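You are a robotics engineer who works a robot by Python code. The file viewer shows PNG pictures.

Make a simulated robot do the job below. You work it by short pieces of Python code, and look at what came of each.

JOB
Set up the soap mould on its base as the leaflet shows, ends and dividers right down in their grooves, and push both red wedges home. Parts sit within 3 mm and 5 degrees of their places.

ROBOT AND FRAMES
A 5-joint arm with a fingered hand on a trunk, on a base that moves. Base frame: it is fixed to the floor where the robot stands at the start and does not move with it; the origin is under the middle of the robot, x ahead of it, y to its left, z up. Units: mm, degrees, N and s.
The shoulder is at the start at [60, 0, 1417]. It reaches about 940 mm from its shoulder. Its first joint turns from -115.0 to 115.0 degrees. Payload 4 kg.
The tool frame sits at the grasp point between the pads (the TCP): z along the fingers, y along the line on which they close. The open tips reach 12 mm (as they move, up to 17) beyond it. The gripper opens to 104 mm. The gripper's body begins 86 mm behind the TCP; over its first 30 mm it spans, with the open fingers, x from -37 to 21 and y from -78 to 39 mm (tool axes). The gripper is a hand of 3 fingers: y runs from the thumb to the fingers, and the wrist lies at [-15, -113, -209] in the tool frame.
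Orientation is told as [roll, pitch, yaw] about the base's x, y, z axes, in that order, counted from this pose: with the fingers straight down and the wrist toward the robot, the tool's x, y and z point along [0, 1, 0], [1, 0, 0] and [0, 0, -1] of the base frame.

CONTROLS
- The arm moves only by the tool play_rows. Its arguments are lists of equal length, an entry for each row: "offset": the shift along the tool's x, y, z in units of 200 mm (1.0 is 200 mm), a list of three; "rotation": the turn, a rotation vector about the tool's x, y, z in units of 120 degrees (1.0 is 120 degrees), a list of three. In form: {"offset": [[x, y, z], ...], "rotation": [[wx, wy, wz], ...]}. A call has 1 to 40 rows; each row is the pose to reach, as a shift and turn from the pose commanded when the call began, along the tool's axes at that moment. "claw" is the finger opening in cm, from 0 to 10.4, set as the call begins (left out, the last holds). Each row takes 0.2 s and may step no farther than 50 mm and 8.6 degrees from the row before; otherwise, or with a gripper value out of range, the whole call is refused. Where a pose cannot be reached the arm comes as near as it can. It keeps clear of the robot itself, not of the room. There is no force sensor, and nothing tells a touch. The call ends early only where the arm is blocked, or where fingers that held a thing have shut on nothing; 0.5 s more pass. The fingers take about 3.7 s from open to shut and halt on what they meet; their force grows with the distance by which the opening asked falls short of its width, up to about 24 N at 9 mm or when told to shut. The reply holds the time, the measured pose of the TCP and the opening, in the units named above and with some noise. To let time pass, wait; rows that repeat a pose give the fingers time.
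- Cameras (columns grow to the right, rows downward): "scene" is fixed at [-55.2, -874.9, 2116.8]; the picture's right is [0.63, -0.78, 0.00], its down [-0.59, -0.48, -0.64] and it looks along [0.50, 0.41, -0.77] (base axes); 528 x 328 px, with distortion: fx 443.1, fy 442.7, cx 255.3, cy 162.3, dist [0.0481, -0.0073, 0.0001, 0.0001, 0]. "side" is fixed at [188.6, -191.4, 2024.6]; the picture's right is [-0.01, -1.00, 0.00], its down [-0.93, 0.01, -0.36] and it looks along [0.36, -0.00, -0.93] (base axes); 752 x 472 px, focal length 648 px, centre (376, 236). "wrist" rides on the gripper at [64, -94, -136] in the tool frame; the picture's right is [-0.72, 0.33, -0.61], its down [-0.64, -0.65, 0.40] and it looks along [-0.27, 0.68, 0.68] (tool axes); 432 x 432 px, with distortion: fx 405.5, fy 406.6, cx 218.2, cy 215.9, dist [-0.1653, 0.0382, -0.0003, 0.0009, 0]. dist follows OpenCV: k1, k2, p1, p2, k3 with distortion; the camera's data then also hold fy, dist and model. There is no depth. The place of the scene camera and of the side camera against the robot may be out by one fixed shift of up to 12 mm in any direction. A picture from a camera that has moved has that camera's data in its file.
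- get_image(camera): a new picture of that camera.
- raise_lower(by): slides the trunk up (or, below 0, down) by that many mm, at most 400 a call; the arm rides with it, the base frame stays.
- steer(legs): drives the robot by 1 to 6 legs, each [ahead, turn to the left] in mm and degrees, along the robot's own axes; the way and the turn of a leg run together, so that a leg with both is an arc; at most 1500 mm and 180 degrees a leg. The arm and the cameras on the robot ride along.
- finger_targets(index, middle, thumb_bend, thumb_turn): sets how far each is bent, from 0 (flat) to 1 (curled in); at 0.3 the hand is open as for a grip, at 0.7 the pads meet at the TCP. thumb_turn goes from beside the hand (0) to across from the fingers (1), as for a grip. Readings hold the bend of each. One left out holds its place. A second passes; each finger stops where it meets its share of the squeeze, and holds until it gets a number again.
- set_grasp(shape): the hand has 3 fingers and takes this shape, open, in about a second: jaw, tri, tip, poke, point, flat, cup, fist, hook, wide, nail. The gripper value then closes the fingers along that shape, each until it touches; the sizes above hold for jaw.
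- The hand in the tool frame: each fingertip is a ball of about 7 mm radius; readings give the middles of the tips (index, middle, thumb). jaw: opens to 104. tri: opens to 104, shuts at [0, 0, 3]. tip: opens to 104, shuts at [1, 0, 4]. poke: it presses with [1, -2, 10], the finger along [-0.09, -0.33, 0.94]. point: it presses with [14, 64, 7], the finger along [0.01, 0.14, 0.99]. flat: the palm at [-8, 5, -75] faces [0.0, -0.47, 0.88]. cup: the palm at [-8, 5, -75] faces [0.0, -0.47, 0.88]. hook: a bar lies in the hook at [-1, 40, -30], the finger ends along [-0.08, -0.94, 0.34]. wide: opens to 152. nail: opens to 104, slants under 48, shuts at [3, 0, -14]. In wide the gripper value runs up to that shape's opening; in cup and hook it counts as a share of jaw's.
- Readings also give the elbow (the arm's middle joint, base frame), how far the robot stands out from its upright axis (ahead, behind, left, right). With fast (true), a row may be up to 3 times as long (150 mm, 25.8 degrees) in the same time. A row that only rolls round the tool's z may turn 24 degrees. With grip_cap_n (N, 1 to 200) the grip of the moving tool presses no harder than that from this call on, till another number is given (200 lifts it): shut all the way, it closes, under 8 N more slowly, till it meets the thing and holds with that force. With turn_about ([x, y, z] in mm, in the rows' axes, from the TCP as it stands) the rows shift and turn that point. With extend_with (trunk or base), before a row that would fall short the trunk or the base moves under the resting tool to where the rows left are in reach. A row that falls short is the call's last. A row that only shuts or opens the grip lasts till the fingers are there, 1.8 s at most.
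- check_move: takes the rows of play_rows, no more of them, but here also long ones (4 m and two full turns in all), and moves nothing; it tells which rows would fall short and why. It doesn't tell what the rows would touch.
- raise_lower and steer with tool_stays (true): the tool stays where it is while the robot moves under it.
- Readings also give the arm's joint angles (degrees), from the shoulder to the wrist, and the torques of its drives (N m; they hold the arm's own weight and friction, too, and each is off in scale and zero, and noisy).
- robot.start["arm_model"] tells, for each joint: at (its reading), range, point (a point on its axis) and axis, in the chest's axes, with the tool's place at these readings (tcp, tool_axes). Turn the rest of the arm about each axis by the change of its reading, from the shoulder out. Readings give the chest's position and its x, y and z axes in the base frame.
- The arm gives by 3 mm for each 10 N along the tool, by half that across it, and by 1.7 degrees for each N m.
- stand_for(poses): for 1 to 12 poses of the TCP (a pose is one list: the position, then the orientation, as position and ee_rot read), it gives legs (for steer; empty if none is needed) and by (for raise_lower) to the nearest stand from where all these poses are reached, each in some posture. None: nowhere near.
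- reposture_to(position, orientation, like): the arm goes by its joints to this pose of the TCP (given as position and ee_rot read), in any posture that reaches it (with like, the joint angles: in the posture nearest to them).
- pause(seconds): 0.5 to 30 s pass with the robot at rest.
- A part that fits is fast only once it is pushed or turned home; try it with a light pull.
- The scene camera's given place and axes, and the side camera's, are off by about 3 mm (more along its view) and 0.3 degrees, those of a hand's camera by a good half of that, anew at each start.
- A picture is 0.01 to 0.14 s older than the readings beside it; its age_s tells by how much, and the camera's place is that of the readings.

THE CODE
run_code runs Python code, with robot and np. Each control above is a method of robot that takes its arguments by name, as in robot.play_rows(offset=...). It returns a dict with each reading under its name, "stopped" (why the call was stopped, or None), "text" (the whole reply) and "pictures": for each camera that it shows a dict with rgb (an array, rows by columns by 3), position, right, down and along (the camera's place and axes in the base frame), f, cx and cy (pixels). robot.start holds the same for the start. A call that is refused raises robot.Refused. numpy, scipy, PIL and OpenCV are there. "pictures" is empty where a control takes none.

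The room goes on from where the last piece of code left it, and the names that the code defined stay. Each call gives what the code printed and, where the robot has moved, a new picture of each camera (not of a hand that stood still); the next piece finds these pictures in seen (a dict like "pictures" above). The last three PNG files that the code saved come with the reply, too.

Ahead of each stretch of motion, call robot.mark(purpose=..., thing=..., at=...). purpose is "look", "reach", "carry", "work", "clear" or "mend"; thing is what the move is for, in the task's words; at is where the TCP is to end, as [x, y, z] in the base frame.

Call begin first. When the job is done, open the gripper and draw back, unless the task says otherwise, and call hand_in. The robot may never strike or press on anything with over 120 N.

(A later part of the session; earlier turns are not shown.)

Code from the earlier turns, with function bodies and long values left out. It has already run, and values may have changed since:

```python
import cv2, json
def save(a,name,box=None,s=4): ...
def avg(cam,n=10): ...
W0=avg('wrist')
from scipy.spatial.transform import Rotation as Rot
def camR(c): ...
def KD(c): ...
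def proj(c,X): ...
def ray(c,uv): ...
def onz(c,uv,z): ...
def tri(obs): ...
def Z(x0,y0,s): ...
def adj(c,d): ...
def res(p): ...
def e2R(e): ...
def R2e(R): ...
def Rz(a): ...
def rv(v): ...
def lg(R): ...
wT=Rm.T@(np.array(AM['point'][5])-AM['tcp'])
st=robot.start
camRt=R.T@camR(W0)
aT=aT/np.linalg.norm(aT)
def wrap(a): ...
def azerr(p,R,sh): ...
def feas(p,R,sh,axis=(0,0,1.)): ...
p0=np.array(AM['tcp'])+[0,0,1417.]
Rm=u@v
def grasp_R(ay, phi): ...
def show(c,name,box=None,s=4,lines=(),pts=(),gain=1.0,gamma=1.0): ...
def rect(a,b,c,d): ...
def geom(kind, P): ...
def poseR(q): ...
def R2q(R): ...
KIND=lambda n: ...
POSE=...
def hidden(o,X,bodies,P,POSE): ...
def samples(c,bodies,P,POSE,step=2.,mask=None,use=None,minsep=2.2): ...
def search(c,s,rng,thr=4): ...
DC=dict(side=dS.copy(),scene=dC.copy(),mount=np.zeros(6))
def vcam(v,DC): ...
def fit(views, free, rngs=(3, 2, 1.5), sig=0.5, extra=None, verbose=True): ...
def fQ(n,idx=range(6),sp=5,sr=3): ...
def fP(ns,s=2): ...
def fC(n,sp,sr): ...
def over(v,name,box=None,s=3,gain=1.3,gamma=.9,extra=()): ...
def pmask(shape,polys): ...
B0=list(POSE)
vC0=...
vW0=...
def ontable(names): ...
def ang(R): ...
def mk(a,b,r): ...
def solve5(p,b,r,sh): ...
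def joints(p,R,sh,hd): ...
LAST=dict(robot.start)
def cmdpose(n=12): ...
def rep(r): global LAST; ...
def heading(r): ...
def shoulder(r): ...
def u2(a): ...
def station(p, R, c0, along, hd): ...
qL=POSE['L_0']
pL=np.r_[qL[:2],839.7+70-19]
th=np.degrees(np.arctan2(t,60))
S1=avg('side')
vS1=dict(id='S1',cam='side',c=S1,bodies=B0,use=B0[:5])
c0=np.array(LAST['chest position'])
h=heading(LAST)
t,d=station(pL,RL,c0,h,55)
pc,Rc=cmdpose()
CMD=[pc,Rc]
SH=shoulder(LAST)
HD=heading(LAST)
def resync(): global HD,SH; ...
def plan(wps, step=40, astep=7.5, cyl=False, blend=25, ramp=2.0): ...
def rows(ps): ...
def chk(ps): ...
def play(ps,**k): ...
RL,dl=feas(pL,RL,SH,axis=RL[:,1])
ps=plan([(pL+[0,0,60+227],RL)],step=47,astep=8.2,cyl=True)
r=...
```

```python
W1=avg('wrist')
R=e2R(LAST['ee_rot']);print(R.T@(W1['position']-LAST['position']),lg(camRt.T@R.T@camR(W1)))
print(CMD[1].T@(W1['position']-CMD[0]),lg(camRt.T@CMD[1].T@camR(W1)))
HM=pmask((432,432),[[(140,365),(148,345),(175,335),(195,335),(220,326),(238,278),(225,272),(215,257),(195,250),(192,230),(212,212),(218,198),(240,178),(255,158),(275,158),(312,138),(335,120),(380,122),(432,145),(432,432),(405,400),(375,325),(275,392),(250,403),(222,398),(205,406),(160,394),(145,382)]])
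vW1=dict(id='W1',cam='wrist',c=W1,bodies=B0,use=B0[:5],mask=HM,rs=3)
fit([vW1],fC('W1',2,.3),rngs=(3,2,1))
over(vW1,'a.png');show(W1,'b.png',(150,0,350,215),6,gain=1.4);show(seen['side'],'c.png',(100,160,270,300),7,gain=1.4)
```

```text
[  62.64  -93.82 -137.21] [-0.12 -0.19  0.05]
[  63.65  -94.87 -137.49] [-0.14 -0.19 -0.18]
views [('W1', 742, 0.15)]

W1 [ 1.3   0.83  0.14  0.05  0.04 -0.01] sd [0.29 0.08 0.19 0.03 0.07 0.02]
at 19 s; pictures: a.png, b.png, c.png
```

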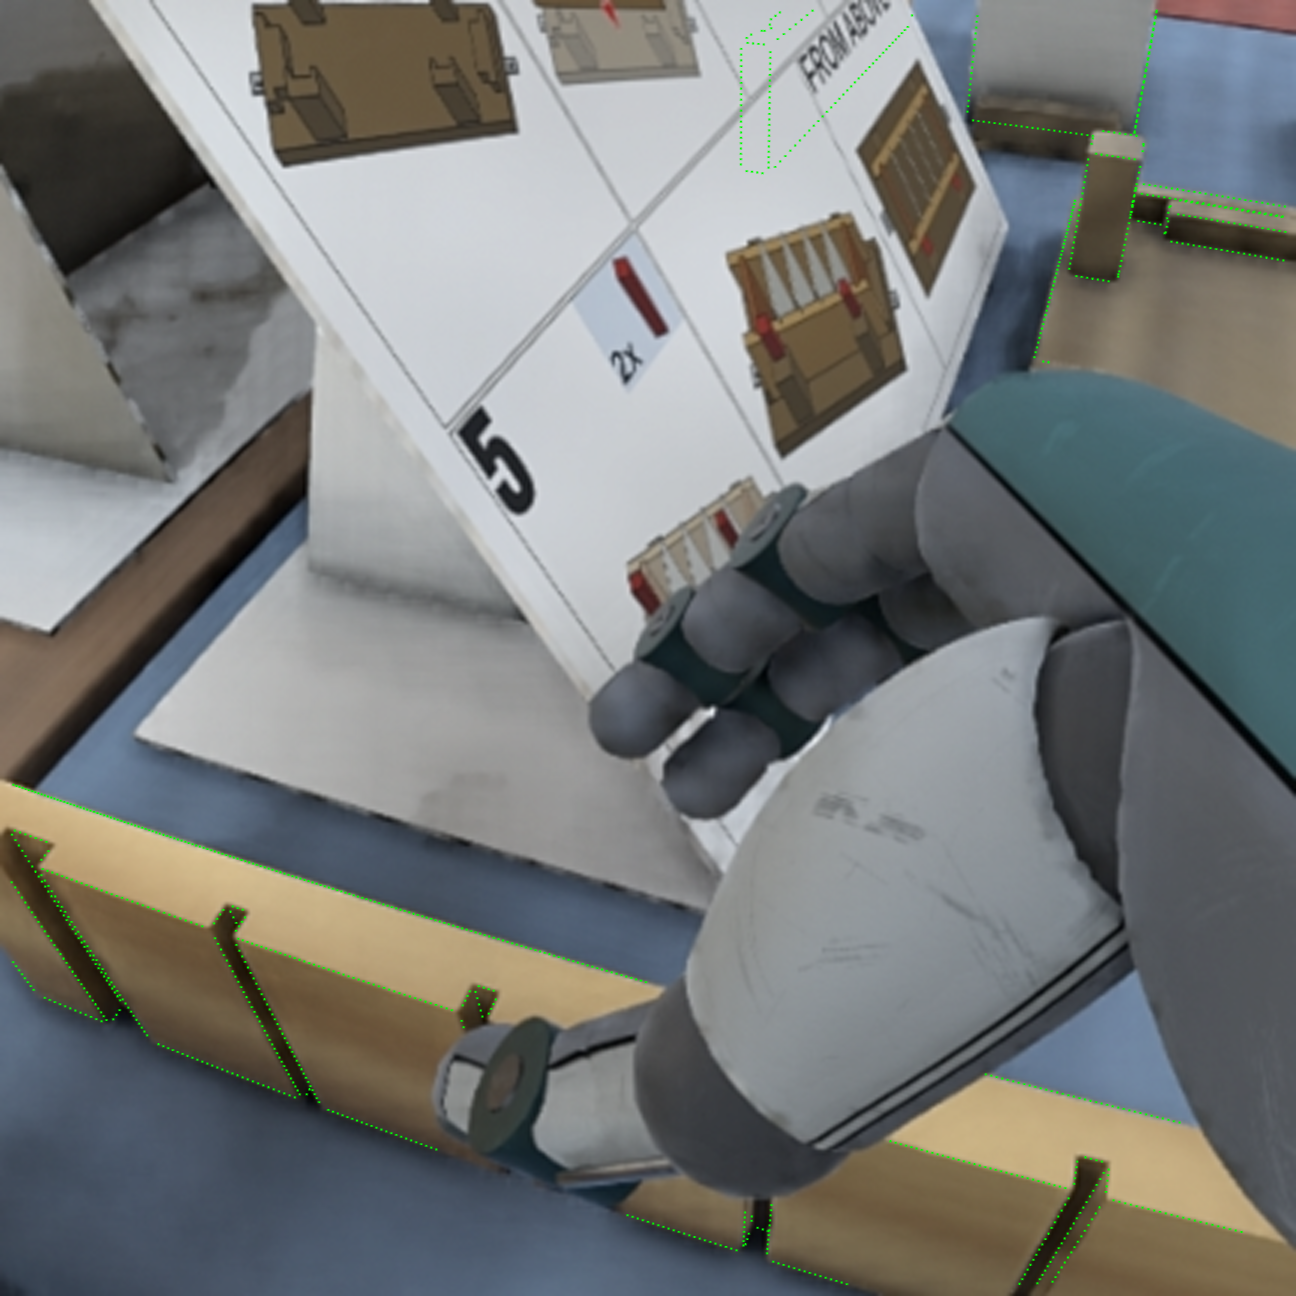

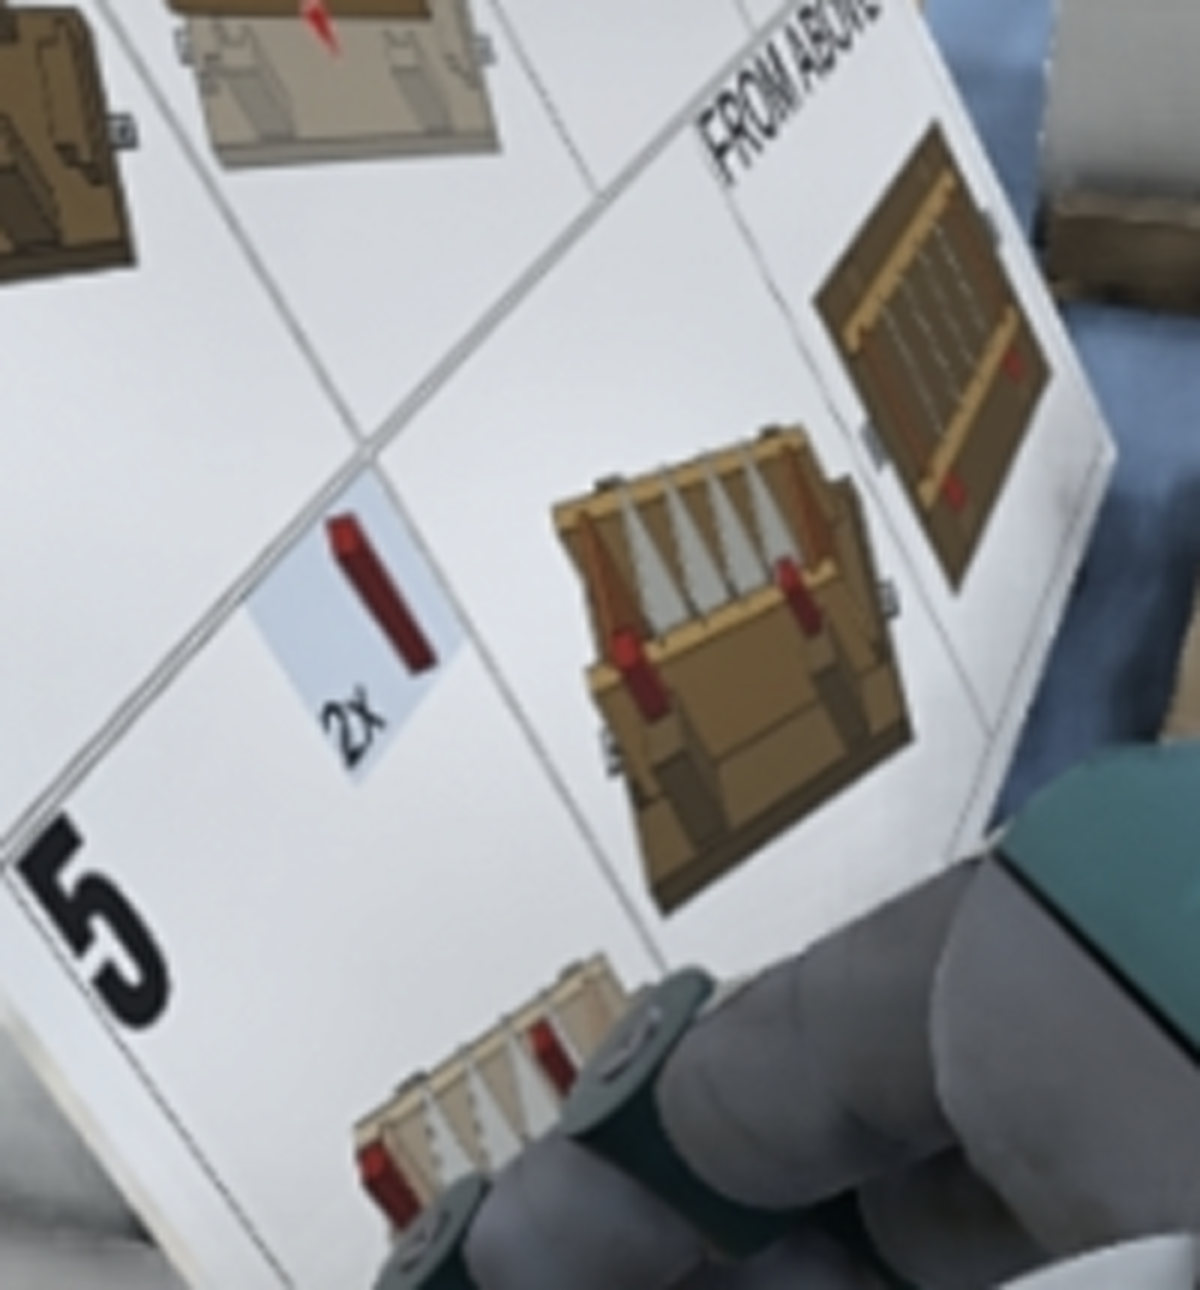

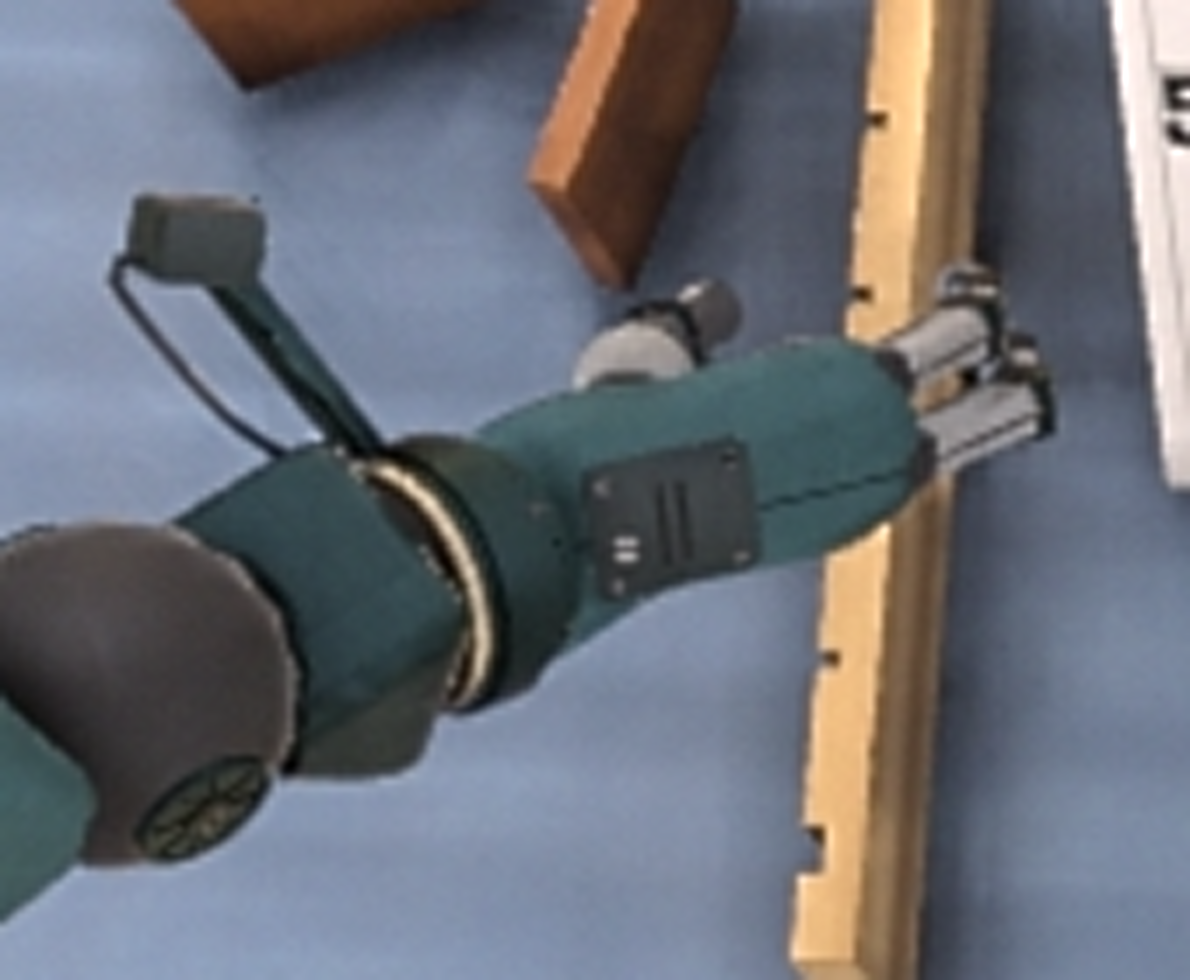

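```python
camp=(Rm.T@(W0['position']-p0)+CMD[1].T@(W1['position']-CMD[0]))/2
camRt=Rot.from_matrix([Rm.T@camR(W0),CMD[1].T@camR(W1)]).mean().as_matrix();print(camp)
def toolcam(c):
    c=dict(c);c['position']=camp.copy();c['right'],c['down'],c['along']=camRt.T
    return vcam(dict(id='-',cam='wrist',c=c),DC)
def toolpose(v):
    c=vcam(v,DC);t=toolcam(v['c']);R=camR(c)@camR(t).T;return c['position']-R@t['position'],R
def ring(c,X,r=7):
    d=X-c['position'];d/=np.linalg.norm(d);a=np.cross(d,[1,0,0]);a/=np.linalg.norm(a);b=np.cross(d,a)
    P_=[X+r*(a*np.cos(t)+b*np.sin(t)) for t in np.linspace(0,2*np.pi,25)];return list(zip(P_,P_[1:]))
tc=toolcam(W1);show(tc,'a.png',(135,195,275,395),6,lines=sum([ring(tc,np.array(t)) for t in LAST['fingertips']],[]),gain=1.5)
tc=toolcam(W0);show(tc,'b.png',(195,170,295,250),8,lines=sum([ring(tc,np.array(t)) for t in st['fingertips']],[]),gain=1.5)
```

```text
[  64.    -94.91 -136.82]
at 19 s; pictures: a.png, b.png
```

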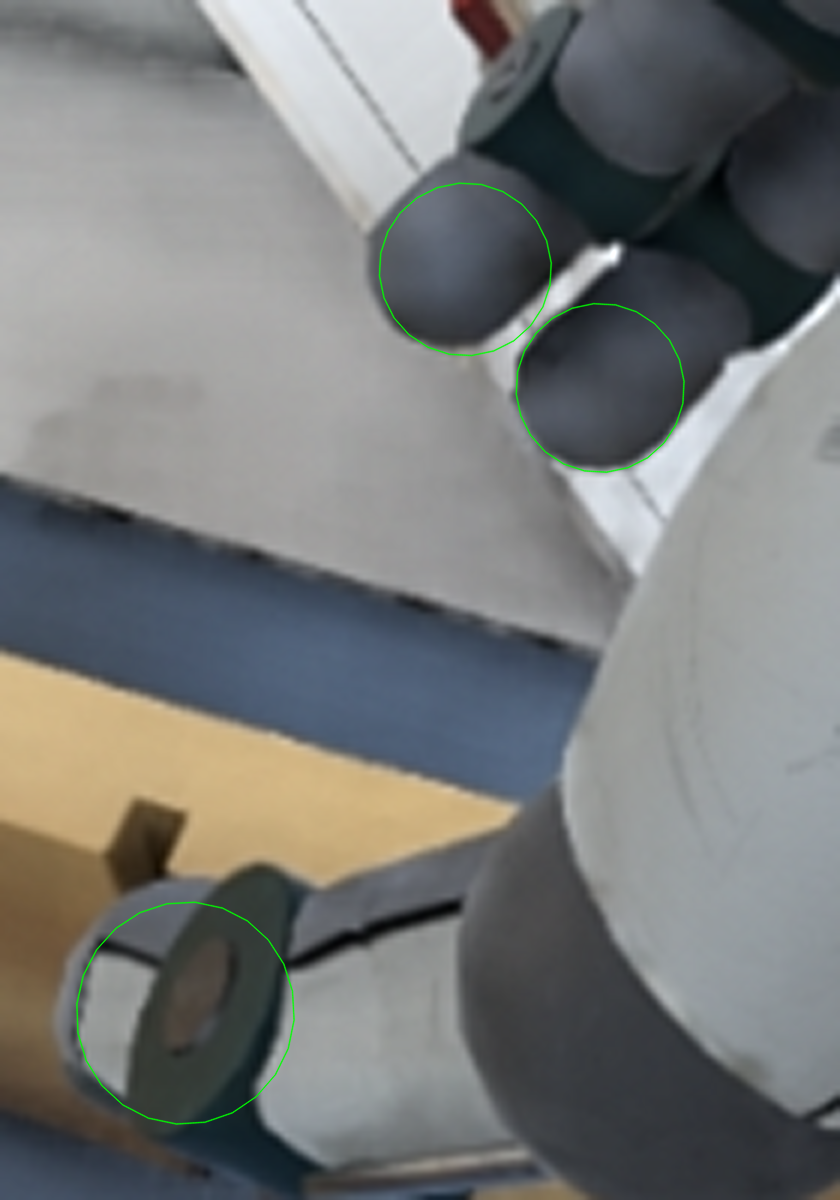

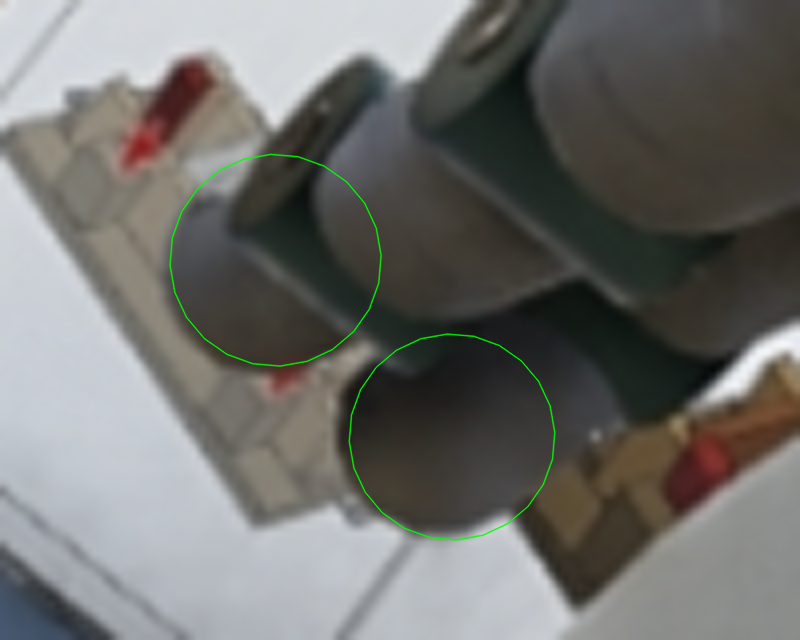

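```python
TIPX=np.array([-2.5,31.7,3.9]);TIPUV=proj(toolcam(W1),TIPX)[0]+[-1.1,-.5]
def wcam(c,p,R):
    # mean of the reported camera pose and that from the commanded tool pose
    c=dict(c);Rr=Rot.from_matrix([camR(c),R@camRt]).mean().as_matrix()
    print('rep-cmd',c['position']-(p+R@camp),lg(camR(c)@(R@camRt).T))
    c['position']=(c['position']+p+R@camp)/2;c['right'],c['down'],c['along']=Rr.T;return c
vW0['c']=wcam(W0,p0,Rm);vW1['c']=wcam(W1,*CMD);vW0['cmd']=(p0,Rm);vW1['cmd']=tuple(CMD)
vW1['use']=['base','L_0']
VIEWS=[vS1,vC0,vW0,vW1]
PN='bu bv bt pu0 pu1 pv pw ph ru0 ru1 rv0 rv1 rh su0 su1 sv0 ku0 ku1 ku2 kw0 kw1 kh sT sL sH gd gE gEw gP gw eL eT eH'
def glob(more=(),pn=None,rngs=(1.5,1.2)):
    free=fP(pn or PN)+fC('side',7,.3)+fC('scene',7,.3)+fC('mount',2,.2)+list(more)
    for v in VIEWS:
        if v['cam']=='wrist': free+=fC(v['id'],.5,.08); v['rs']=1.5
    for n in B0[:5]: free+=fQ(n,[0,1,2,5])
    ot=ontable(B0[1:5])
    fit(VIEWS,free,rngs=rngs,extra=lambda:np.r_[ot(),(proj(toolcam(W1),TIPX)[0]-TIPUV)/.8])
glob()
p,R=toolpose(vW1);print(p-CMD[0],lg(R@CMD[1].T))
```

```text
rep-cmd [ 0.28  0.38 -0.6 ] [ 0.06 -0.06 -0.06]
rep-cmd [-0.72 -0.04  0.26] [-0.01  0.03  0.1 ]
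views [('S1', 984, 0.15), ('C0', 413, 0.09), ('W0', 604, 0.14), ('W1', 725, 0.11)]
bu=95.02(0.34) bv=179.87(0.43) bt=16.95(0.38) pu0=68.58(0.36) pu1=89.91(0.39) pv=104.35(0.25) pw=14.51(0.24) ph=54.73(0.33) ru0=-48.03(1.09) ru1=67.32(0.44) rv0=161.16(0.48) rv1=173.89(0.42) rh=13.44(0.21) su0=-29.15(1.34) su1=50.72(0.48) sv0=142.72(0.49) ku0=-89.76(0.39) ku1=-50.65(0.50) ku2=-63.19(0.49) kw0=13.16(0.39) kw1=19.96(0.21) kh=54.89(0.33) sT=15.89(0.11) sL=319.87(0.79) sH=69.45(0.27) gd=6.03(0.10) gE=130.03(0.36) gEw=13.19(0.33) gP=52.02(0.15) gw=5.31(0.10) eL=95.09(0.53) eT=11.45(0.31) eH=69.24(0.33)
side [ 2.2   4.66  0.37 -0.18 -0.09 -0.08] sd [2.85 2.15 2.59 0.09 0.14 0.1 ]
scene [-2.83 -0.12 -0.62 -0.1   0.38  0.09] sd [3.68 3.02 3.77 0.1  0.14 0.11]
mount [ 0.76 -0.08 -0.7  -0.07 -0.04  0.09] sd [0.49 0.45 1.15 0.07 0.09 0.07]
W0 [-0.09  0.04 -0.07  0.06  0.   -0.01] sd [0.47 0.45 0.43 0.06 0.06 0.06]
W1 [ 0.16 -0.04  0.05 -0.01  0.03  0.03] sd [0.46 0.44 0.44 0.06 0.07 0.06]
base [ 535.15 -234.85  856.72    0.      0.     -1.94] sd [0.82 0.69 0.8  0.1 ]
L_0 [670.85  88.52 839.76   0.     0.    89.63] sd [0.7  0.69 0.78 0.09]
R_0 [ 781.66 -601.81  839.76    0.      0.     -4.56] sd [1.34 1.33 0.79 0.14]
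A_0 [818.44 253.81 839.76   0.     0.   -65.21] sd [1.04 1.05 0.79 0.66]
B_0 [776.8  169.86 839.76   0.     0.   -13.8 ] sd [0.98 0.89 0.79 0.28]
[-0.15 -0.01  0.17] [-0.01  0.04  0.09]
at 19 s; pictures: none, as the robot has not moved
```

```python
qL=POSE['L_0'];RL=grasp_R(qL[5]-180,43);pL=np.r_[qL[:2],890.4]+1.0*RL[:,1]
RL,dl=feas(pL,RL,SH,axis=RL[:,1]);print(dl)
ps=plan([(pL,RL)],step=20)
def grip(c,n=1,**k): return play([tuple(CMD)]*n,claw=c,**k)
if chk(ps):
    play(ps,claw=3.4)
    W2=avg('wrist');vW2=dict(id='W2',cam='wrist',c=wcam(W2,*CMD),bodies=B0,use=['base','L_0'],mask=HM,rs=2,cmd=tuple(CMD))
    fit([vW2],fC('W2',2,.3));p,R=toolpose(vW2);print('board in tool',R.T@(np.r_[qL[:2],890.4]-p))
    if abs((R.T@(np.r_[qL[:2],890.4]-p))[1]+1)<.8: grip(0,2)
```

```text
-0.29284892355673114
5 rows; joints min [101.3   73.08  45.61   0.05  56.89 658.42] max [101.45  80.28  51.08   1.77  56.97 668.74]
every row is in reach
t 20.2 stop None pos [670.5, 88.9, 890.0] rot [42.5, -0.1, -90.4] grip 32.7 base [48.2, 644.2, 53.0] chest [50.8, 640.1, 1191.2] hd 53.06
  j [101.5, 80.2, 0.0, 45.7, 0.0, 0.1, 56.7] tq [-0.52, -25.31, -0.25, -7.17, -0.1, -0.91, 0.07] tips [[5.7, 23.9, 4.1], [-10.8, 24.2, 3.2], [0.2, -24.4, 3.2]]
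  err [-0.35  1.38 -0.4 ] [-0.1   0.21 -0.03]
rep-cmd [-1.6  -1.03 -0.64] [-0.1   0.13  0.04]
views [('W2', 792, 0.15)]

W2 [ 0.35  0.58 -0.38  0.01  0.02  0.08] sd [0.21 0.08 0.13 0.02 0.06 0.02]
board in tool [ 0.85 -0.96 -0.17]
t 22.5 stop None pos [670.7, 87.8, 889.9] rot [42.5, 0.0, -90.4] grip 11.0 base [48.2, 644.2, 53.0] chest [51.0, 639.9, 1191.2] hd 53.06
  j [101.5, 80.1, 0.0, 45.7, 0.0, 0.2, 56.7] tq [-0.44, -26.44, -0.15, -8.08, -0.07, -1.0, 0.06] tips [[7.5, 11.0, 3.8], [-9.8, 12.8, 4.2], [1.1, -12.7, 1.9]]
  err [-0.15  0.28 -0.5 ] [ 0.    0.21 -0.03]
at 23 s; pictures: scene, wrist, side
```

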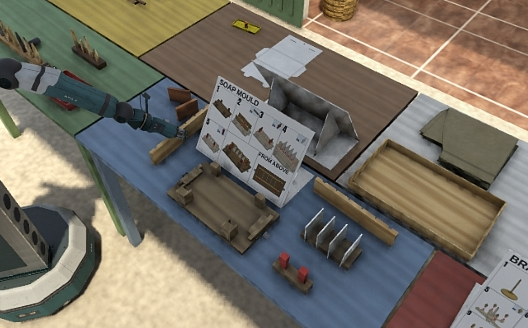

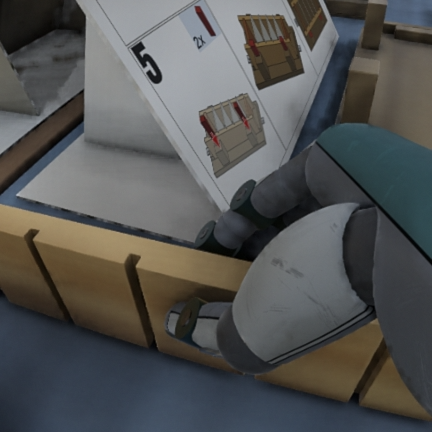

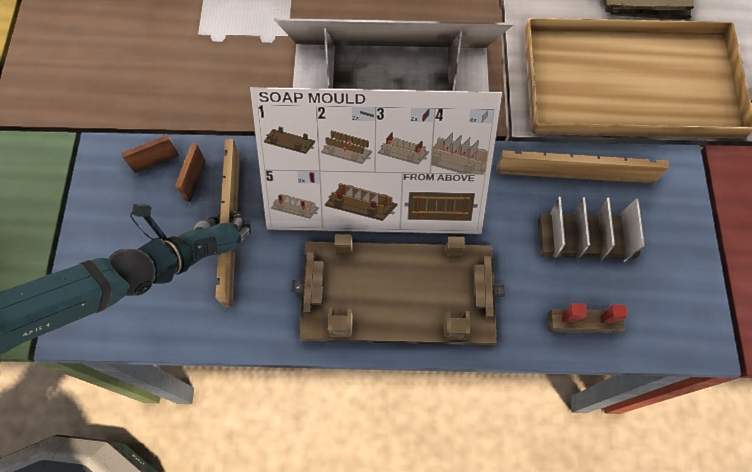

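```python
VIEWS.append(vW2)
HMS=pmask((432,432),[[(160,320),(168,298),(195,290),(232,296),(245,268),(215,258),(190,250),(195,225),(222,205),(235,180),(260,174),(285,152),(312,138),(335,120),(380,122),(432,145),(432,432),(405,400),(375,325),(275,376),(245,380),(215,360),(175,343),(162,335)]])
NV=[3]
def look(bodies,mask=None,use=None,rs=2):
    i=NV[0];NV[0]+=1
    w=dict(id=f'W{i}',cam='wrist',c=wcam(avg('wrist',6),*CMD),bodies=bodies,use=use,mask=HMS if mask is None else mask,rs=rs,cmd=tuple(CMD),tips=LAST['fingertips']);DC[w['id']]=np.zeros(6)
    s=dict(id=f'S{i}',cam='side',c=avg('side',6),bodies=bodies,use=use);s['mask']=armmask(vcam(s,DC))
    c=dict(id=f'C{i}',cam='scene',c=avg('scene',6),bodies=bodies,use=use);c['mask']=armmask(vcam(c,DC))
    return w,s,c
def armmask(c):
    p,R=CMD;T=lambda x:p+R@np.array(x,float);w=T(wT);e=np.array(LAST['elbow']);ft=LAST['fingertips']
    ch=np.array(LAST['chest position']);ax=np.array(LAST['chest axes'][0])
    caps=[(SH,e,68),(e,w,52),(w,T(wT+aT*100),46),(T(wT+aT*100),T([-3,15,-80]),36),(T([-3,25,-70]),T([-3,ft[0][1]*.5+22,-35]),22),(T([-3,ft[0][1]*.5+22,-35]),T([-2,ft[0][1],4]),18),(T([5,-35,-95]),T([3,ft[2][1]*.4-22,-40]),19),(T([3,ft[2][1]*.4-22,-40]),T(ft[2]),11),(T(camp),T([0,-60,-135]),14),(T(camp),T(camp-camRt[:,2]*20),22),(ch-[0,0,170],ch-[0,0,170]-ax*150,200),(ch-ax*200+[0,0,300],ch-ax*200-[0,0,900],150)]
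    m=np.zeros(c['rgb'].shape[:2],np.uint8)
    for a,b,r in caps:
        for X in np.linspace(a,b,30):
            Y=(X-c['position'])@camR(c)
            if Y[2]<100 or np.hypot(*Y[:2])>1.5*Y[2]: continue
            q=proj(c,X)[0];cv2.circle(m,(int(q[0]),int(q[1])),int(r*c['f']/Y[2]+2),1,-1)
    return m>0
def inhand(v,n):
    p,R=toolpose(v);q=POSE[n];return R.T@(q[:3]-p),R.T@poseR(q)
def carried(H,p,R): return np.r_[p+R@H[0],R2q(R@H[1])]
POSE['L_1']=POSE['L_0']+[0,0,0,0,0,1.3]
w,s_,c_=look(['base','L_1'])
fit([w,s_,c_],fC(w['id'],.5,.08)+fQ('L_1'),rngs=(4,3,2,1.2))
H=inhand(w,'L_1')
robot.mark(purpose='carry',thing='left side board (far side of the mould)',at=[595,-237,907])
ps=plan([(CMD[0]+[0,0,90],CMD[1])],step=25);play(ps)
POSE['L_2']=carried(H,*CMD)
w,s_,c_=look(['base','L_2'])
fit([w,s_,c_],fC(w['id'],.5,.08)+fQ('L_2'),rngs=(4,3,2,1.2))
H2=inhand(w,'L_2');print(H2[0]-H[0],lg(H2[1]@H[1].T))
over(w,'a.png');over(s_,'b.png',(100,100,330,330),5)
```

```text
rep-cmd [-1.6  -0.63 -1.44] [-0.09  0.19  0.03]
views [('W3', 853, 0.13), ('S3', 513, 0.18), ('C3', 259, 0.12)]

W3 [ 0.5   0.21 -0.04 -0.05 -0.02  0.05] sd [0.26 0.2  0.26 0.03 0.07 0.03]
L_1 [671.46  88.   840.56  -0.48   0.02  91.  ] sd [0.21 0.16 0.22 0.1  0.09 0.05]
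t 24.1 stop None pos [672.0, 89.7, 981.9] rot [42.5, 0.0, -90.3] grip 10.6 base [48.2, 644.2, 53.0] chest [51.1, 639.9, 1191.2] hd 53.06
  j [101.3, 68.2, 0.0, 53.7, 0.0, 4.2, 56.8] tq [-0.9, -26.09, 0.05, -8.58, -0.08, -1.08, 0.09] tips [[7.5, 11.0, 3.8], [-9.8, 12.8, 4.2], [1.1, -12.7, 1.9]]
  err [1.15 2.18 1.5 ] [0.   0.21 0.07]
rep-cmd [1.   1.37 1.06] [-0.09  0.01  0.23]
views [('W4', 801, 0.15), ('S4', 523, 0.18), ('C4', 265, 0.13)]

W4 [ 0.15  0.86  0.5   0.02 -0.    0.06] sd [0.3  0.23 0.35 0.04 0.07 0.04]
L_2 [673.52  89.85 932.41  -1.43   0.07  91.31] sd [0.23 0.16 0.3  0.09 0.08 0.05]
[0.58 0.09 0.39] [ 0.07  0.88 -0.21]
at 24 s; pictures: scene, wrist, side, a.png, b.png
```

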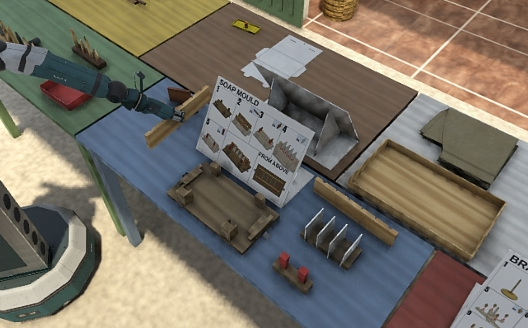

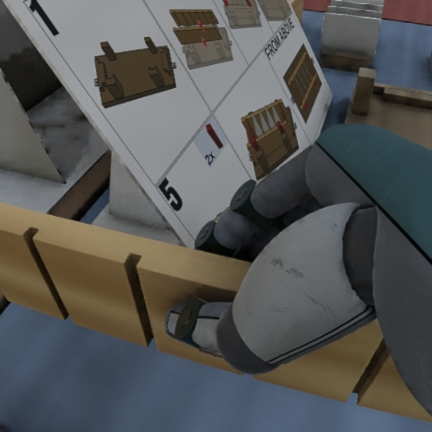

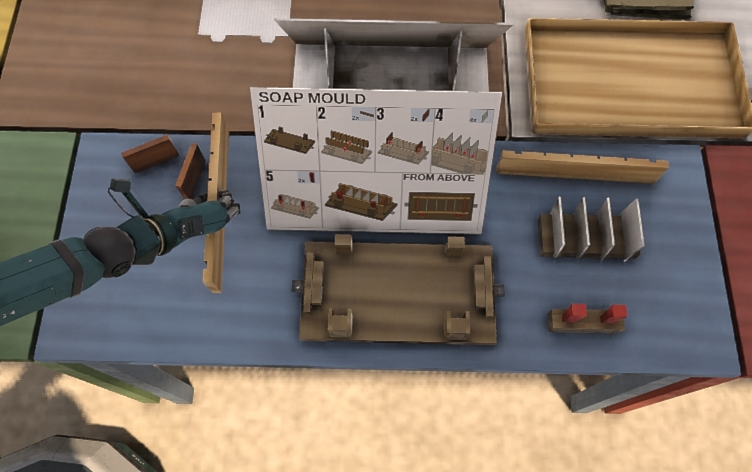

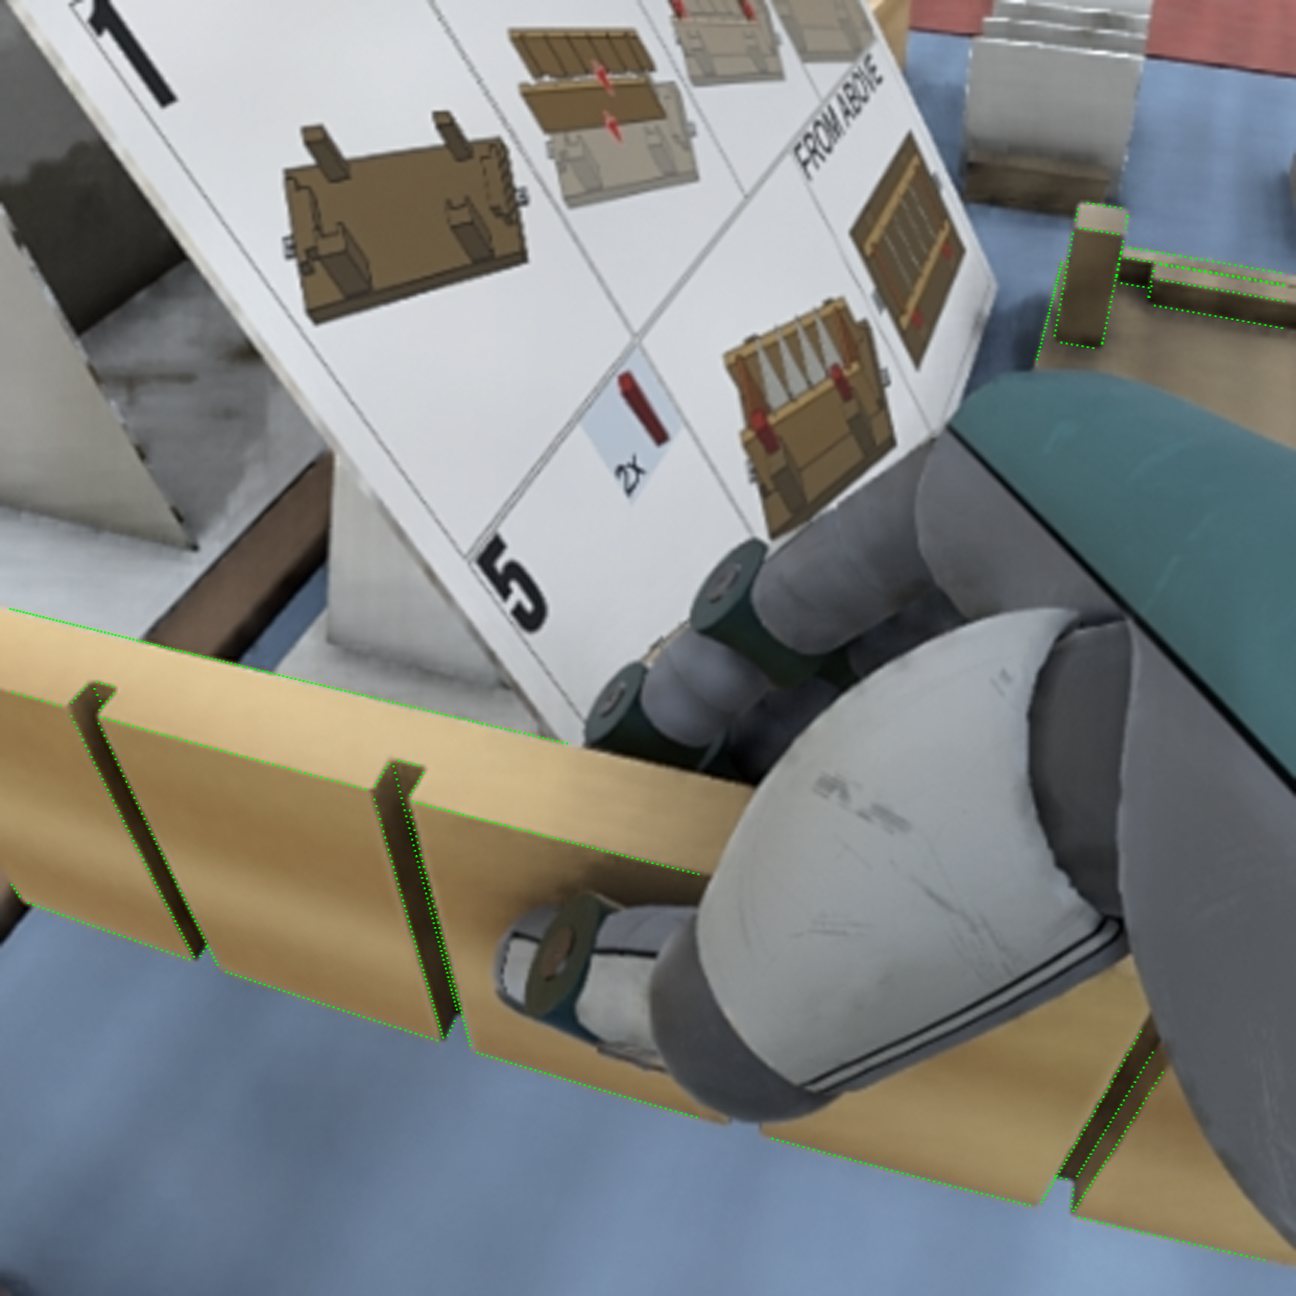

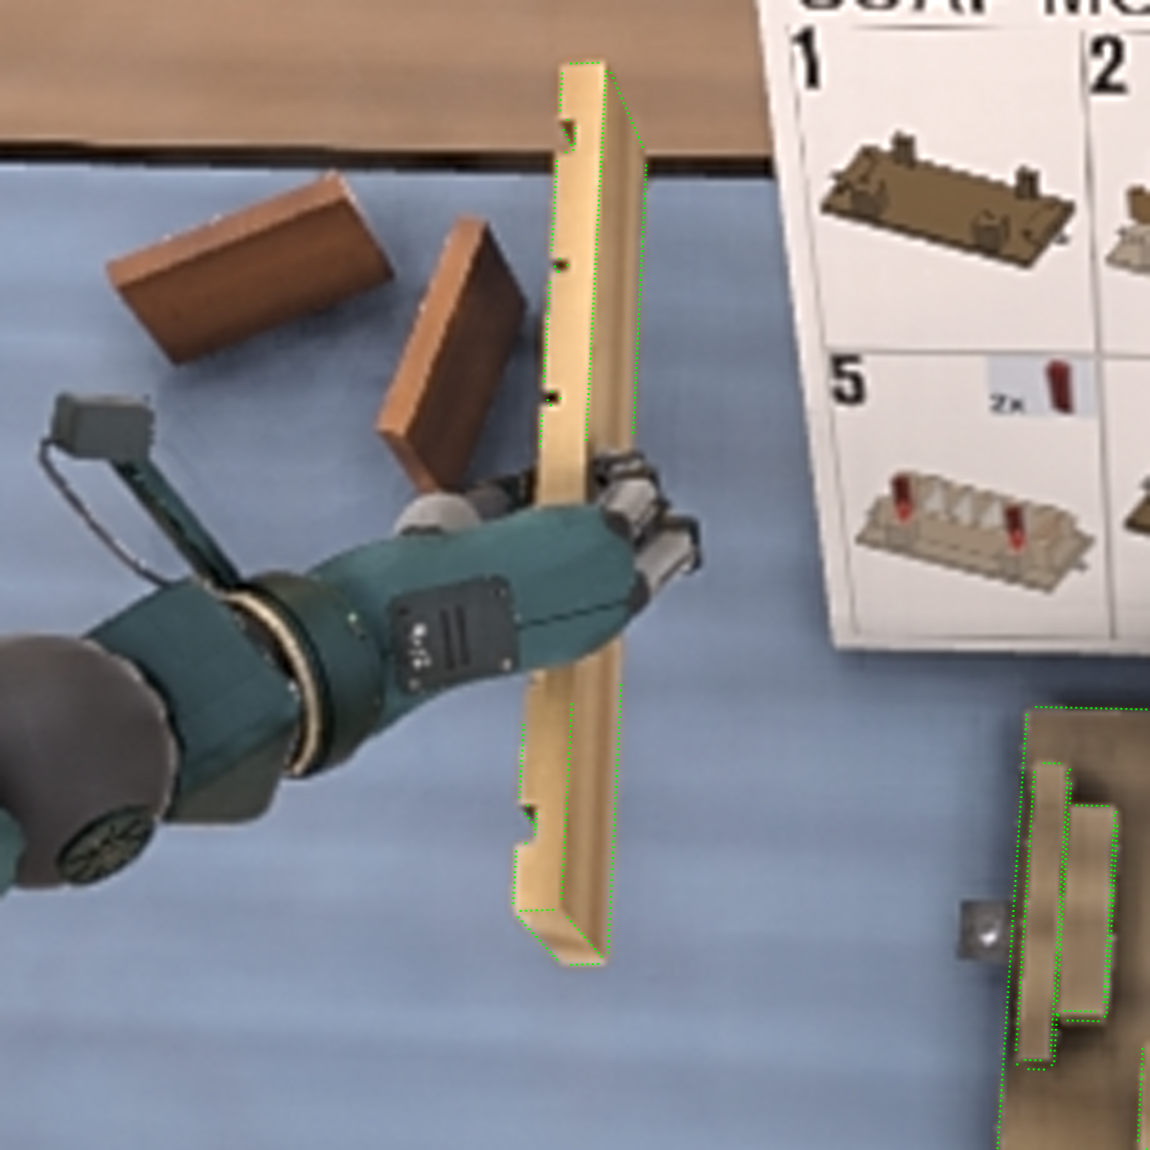

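```python
print('stakes',[onz(vcam(vC0,DC),uv,840).round() for uv in [(40,77),(55,66),(0,45),(45,95)]])
HL=H2
def B2W(u,v,z=0): q=POSE['base'];return q[:3]+poseR(q)@np.array([u,v,z])
def W2B(X): q=POSE['base'];return (np.array(X)-q[:3])@poseR(q)
def toolfor(H,X,Ro): R=Ro@H[1].T;return X-R@H[0],R
pP,RP=toolfor(HL,B2W(59.65,0),Rz(POSE['base'][5]+180));print(pP,ang(RP),station(pP,RP,LAST['chest position'],89,89))
a,b,r_=ang(RP)
pc=np.r_[SH[:2]+570*u2(a+4-36),1010.]
ps=plan([(pc,RP)],step=40,astep=6,cyl=True)
for p,R in ps[::2]:
    q=carried(HL,p,R);print(q[:3]+poseR(q)@[0,160,0],q[:3]+poseR(q)@[0,-160,0])
chk(ps)
```

```text
stakes [array([539., 842., 840.]), array([626., 858., 840.]), array([ 556., 1185.,  840.]), array([484., 724., 840.])]
[ 595.48 -237.43  905.8 ] (np.float64(37.74754938486609), np.float64(36.888628858675936), np.float64(55.56349422719824)) (np.float64(-1425.0300015157138), np.float64(563.9674465234968))
[518.28  94.31 927.87] [837.99 105.28 935.75]
[543.83 141.43 930.59] [861.92 175.62 937.82]
[569.16 200.14 933.94] [882.93 262.64 940.37]
[588.27 260.67 937.39] [894.98 351.79 943.  ]
[600.82 322.39 940.96] [897.5  442.21 945.71]
[606.46 384.57 944.64] [889.98 532.88 948.52]
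[604.93 446.33 948.47] [871.97 622.62 951.43]
[596.04 506.78 952.44] [843.07 710.18 954.45]
[579.69 564.86 956.58] [803.02 794.04 957.61]
[560.4  610.61 960.18] [761.02 859.9  960.35]
20 rows; joints min [ 51.1   30.46  55.43 -28.66  55.56 386.49] max [100.64  67.55 125.1    2.98  56.87 649.17]
every row is in reach
at 24 s; pictures: scene, wrist, side
```

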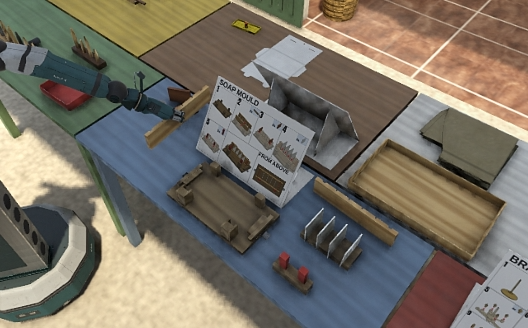

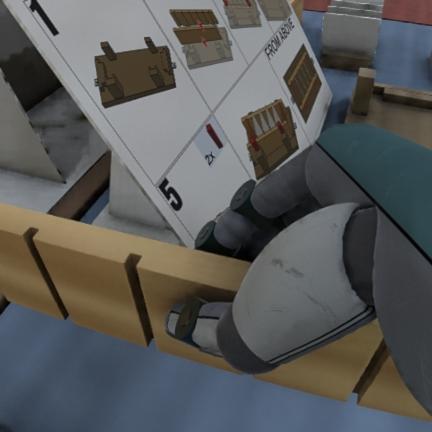

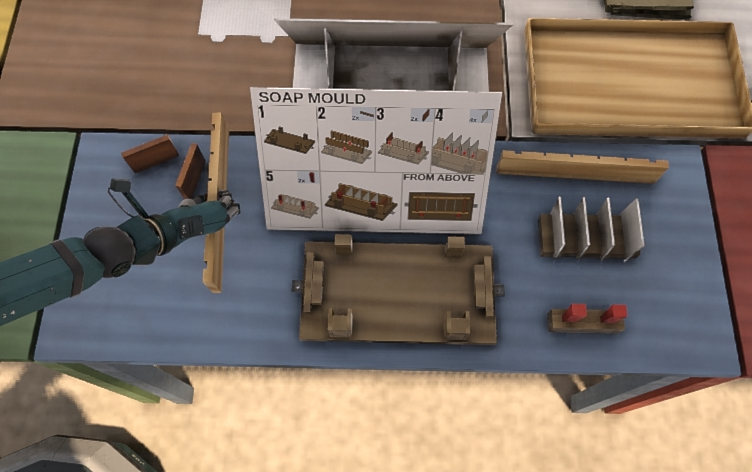

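```python
pc=np.r_[SH[:2]+525*u2(-43),1020.]
ps=plan([(pc,RP)],step=40,astep=6,cyl=True)
if chk(ps):
    play(ps)
    r=rep(robot.steer(legs=[[0,(88.3-HD)/1.017]]))
    r=rep(robot.steer(legs=[[-800,0]]))
```

```text
10 rows; joints min [100.17  24.69  59.17 -31.71  55.56 340.73] max [101.37  65.59 133.91   1.21  56.84 640.45]
every row is in reach
t 26.7 stop None pos [471.9, 330.1, 1023.5] rot [41.0, -0.1, -88.3] grip 10.6 base [48.2, 644.2, 53.0] chest [50.9, 639.9, 1191.2] hd 53.06
  j [100.2, 24.2, 0.0, 133.7, 0.0, -31.0, 55.3] tq [-0.87, -13.84, -0.32, -5.32, -0.17, -1.07, 0.18] tips [[7.5, 11.0, 3.8], [-9.8, 12.8, 4.2], [1.1, -12.7, 1.9]]
  err [0.99 0.19 3.5 ] [-0.11  0.27  0.01]
t 28.9 stop None pos [574.3, 632.4, 1021.3] rot [41.0, 0.0, -52.5] grip 10.5 base [53.0, 643.1, 88.9] chest [50.9, 640.0, 1191.2] hd 88.66
  j [100.3, 24.3, 0.0, 133.7, 0.0, -31.0, 55.3] tq [-0.76, -14.46, -0.53, -5.3, -0.03, -1.11, 0.15] tips [[7.5, 11.0, 3.8], [-9.8, 12.8, 4.2], [2.7, -13.3, 1.7]]
t 33.1 stop None pos [556.5, -155.3, 1022.6] rot [41.1, -0.1, -52.4] grip 10.2 base [31.5, -147.3, 88.9] chest [33.5, -148.5, 1189.9] hd 88.84
  j [100.2, 24.3, 0.0, 133.7, 0.0, -31.0, 55.3] tq [0.14, -14.37, 0.05, -4.79, -0.08, -1.22, 0.05] tips [[7.5, 11.0, 3.8], [-9.8, 12.8, 4.2], [0.8, -12.6, 1.8]]
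at 33 s; pictures: scene, wrist, side
```

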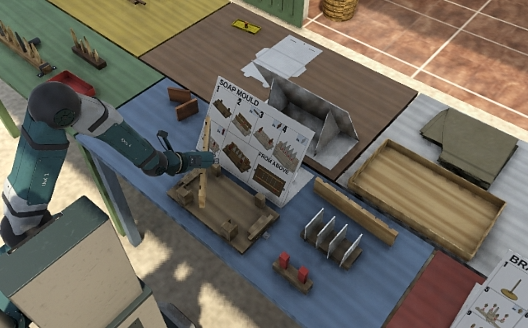

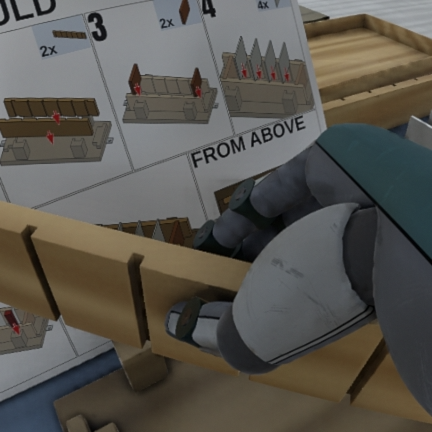

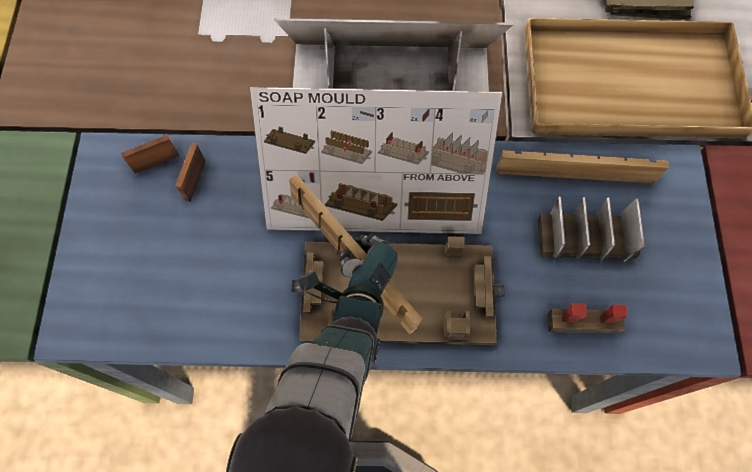

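```python
resync()
POSE['L_3']=carried(HL,*CMD)
w,s_,c_=look(['base','L_3'])
fit([w,s_,c_],fC(w['id'],.7,.1)+fQ('L_3'),rngs=(4,3,2,1.2))
H3=inhand(w,'L_3');print(H3[0]-HL[0],lg(H3[1]@HL[1].T));HL=H3
VX=[w,s_,c_]
pP,RP=toolfor(HL,B2W(59.65,0),Rz(POSE['base'][5]+180));print(pP,ang(RP),station(pP,RP,LAST['chest position'],HD,HD))
over(w,'a.png');over(s_,'b.png',(250,150,520,360),5)
```

```text
cmd [ 556.07 -155.29 1020.64] [-11.37  36.95  55.3 ] azerr -0.05
rep-cmd [-0.25  0.41  0.42] [-0.11 -0.12 -0.11]
views [('W5', 752, 0.22), ('S5', 397, 0.32), ('C5', 174, 0.13)]

W5 [ 0.57 -0.63  0.41  0.12 -0.02 -0.27] sd [0.36 0.31 0.53 0.06 0.06 0.08]
L_3 [ 557.38 -152.45  971.14   -2.82   -1.95  130.47] sd [0.27 0.15 0.5  0.1  0.1  0.09]
[ 1.15 -1.65  2.48] [2.7  2.84 0.19]
[ 595.19 -237.46  907.05] (np.float64(33.42772444579201), np.float64(37.005416797901404), np.float64(51.10794328709379)) (np.float64(-570.8739497283526), np.float64(528.0430758716069))
at 33 s; pictures: scene, wrist, side, a.png, b.png
```

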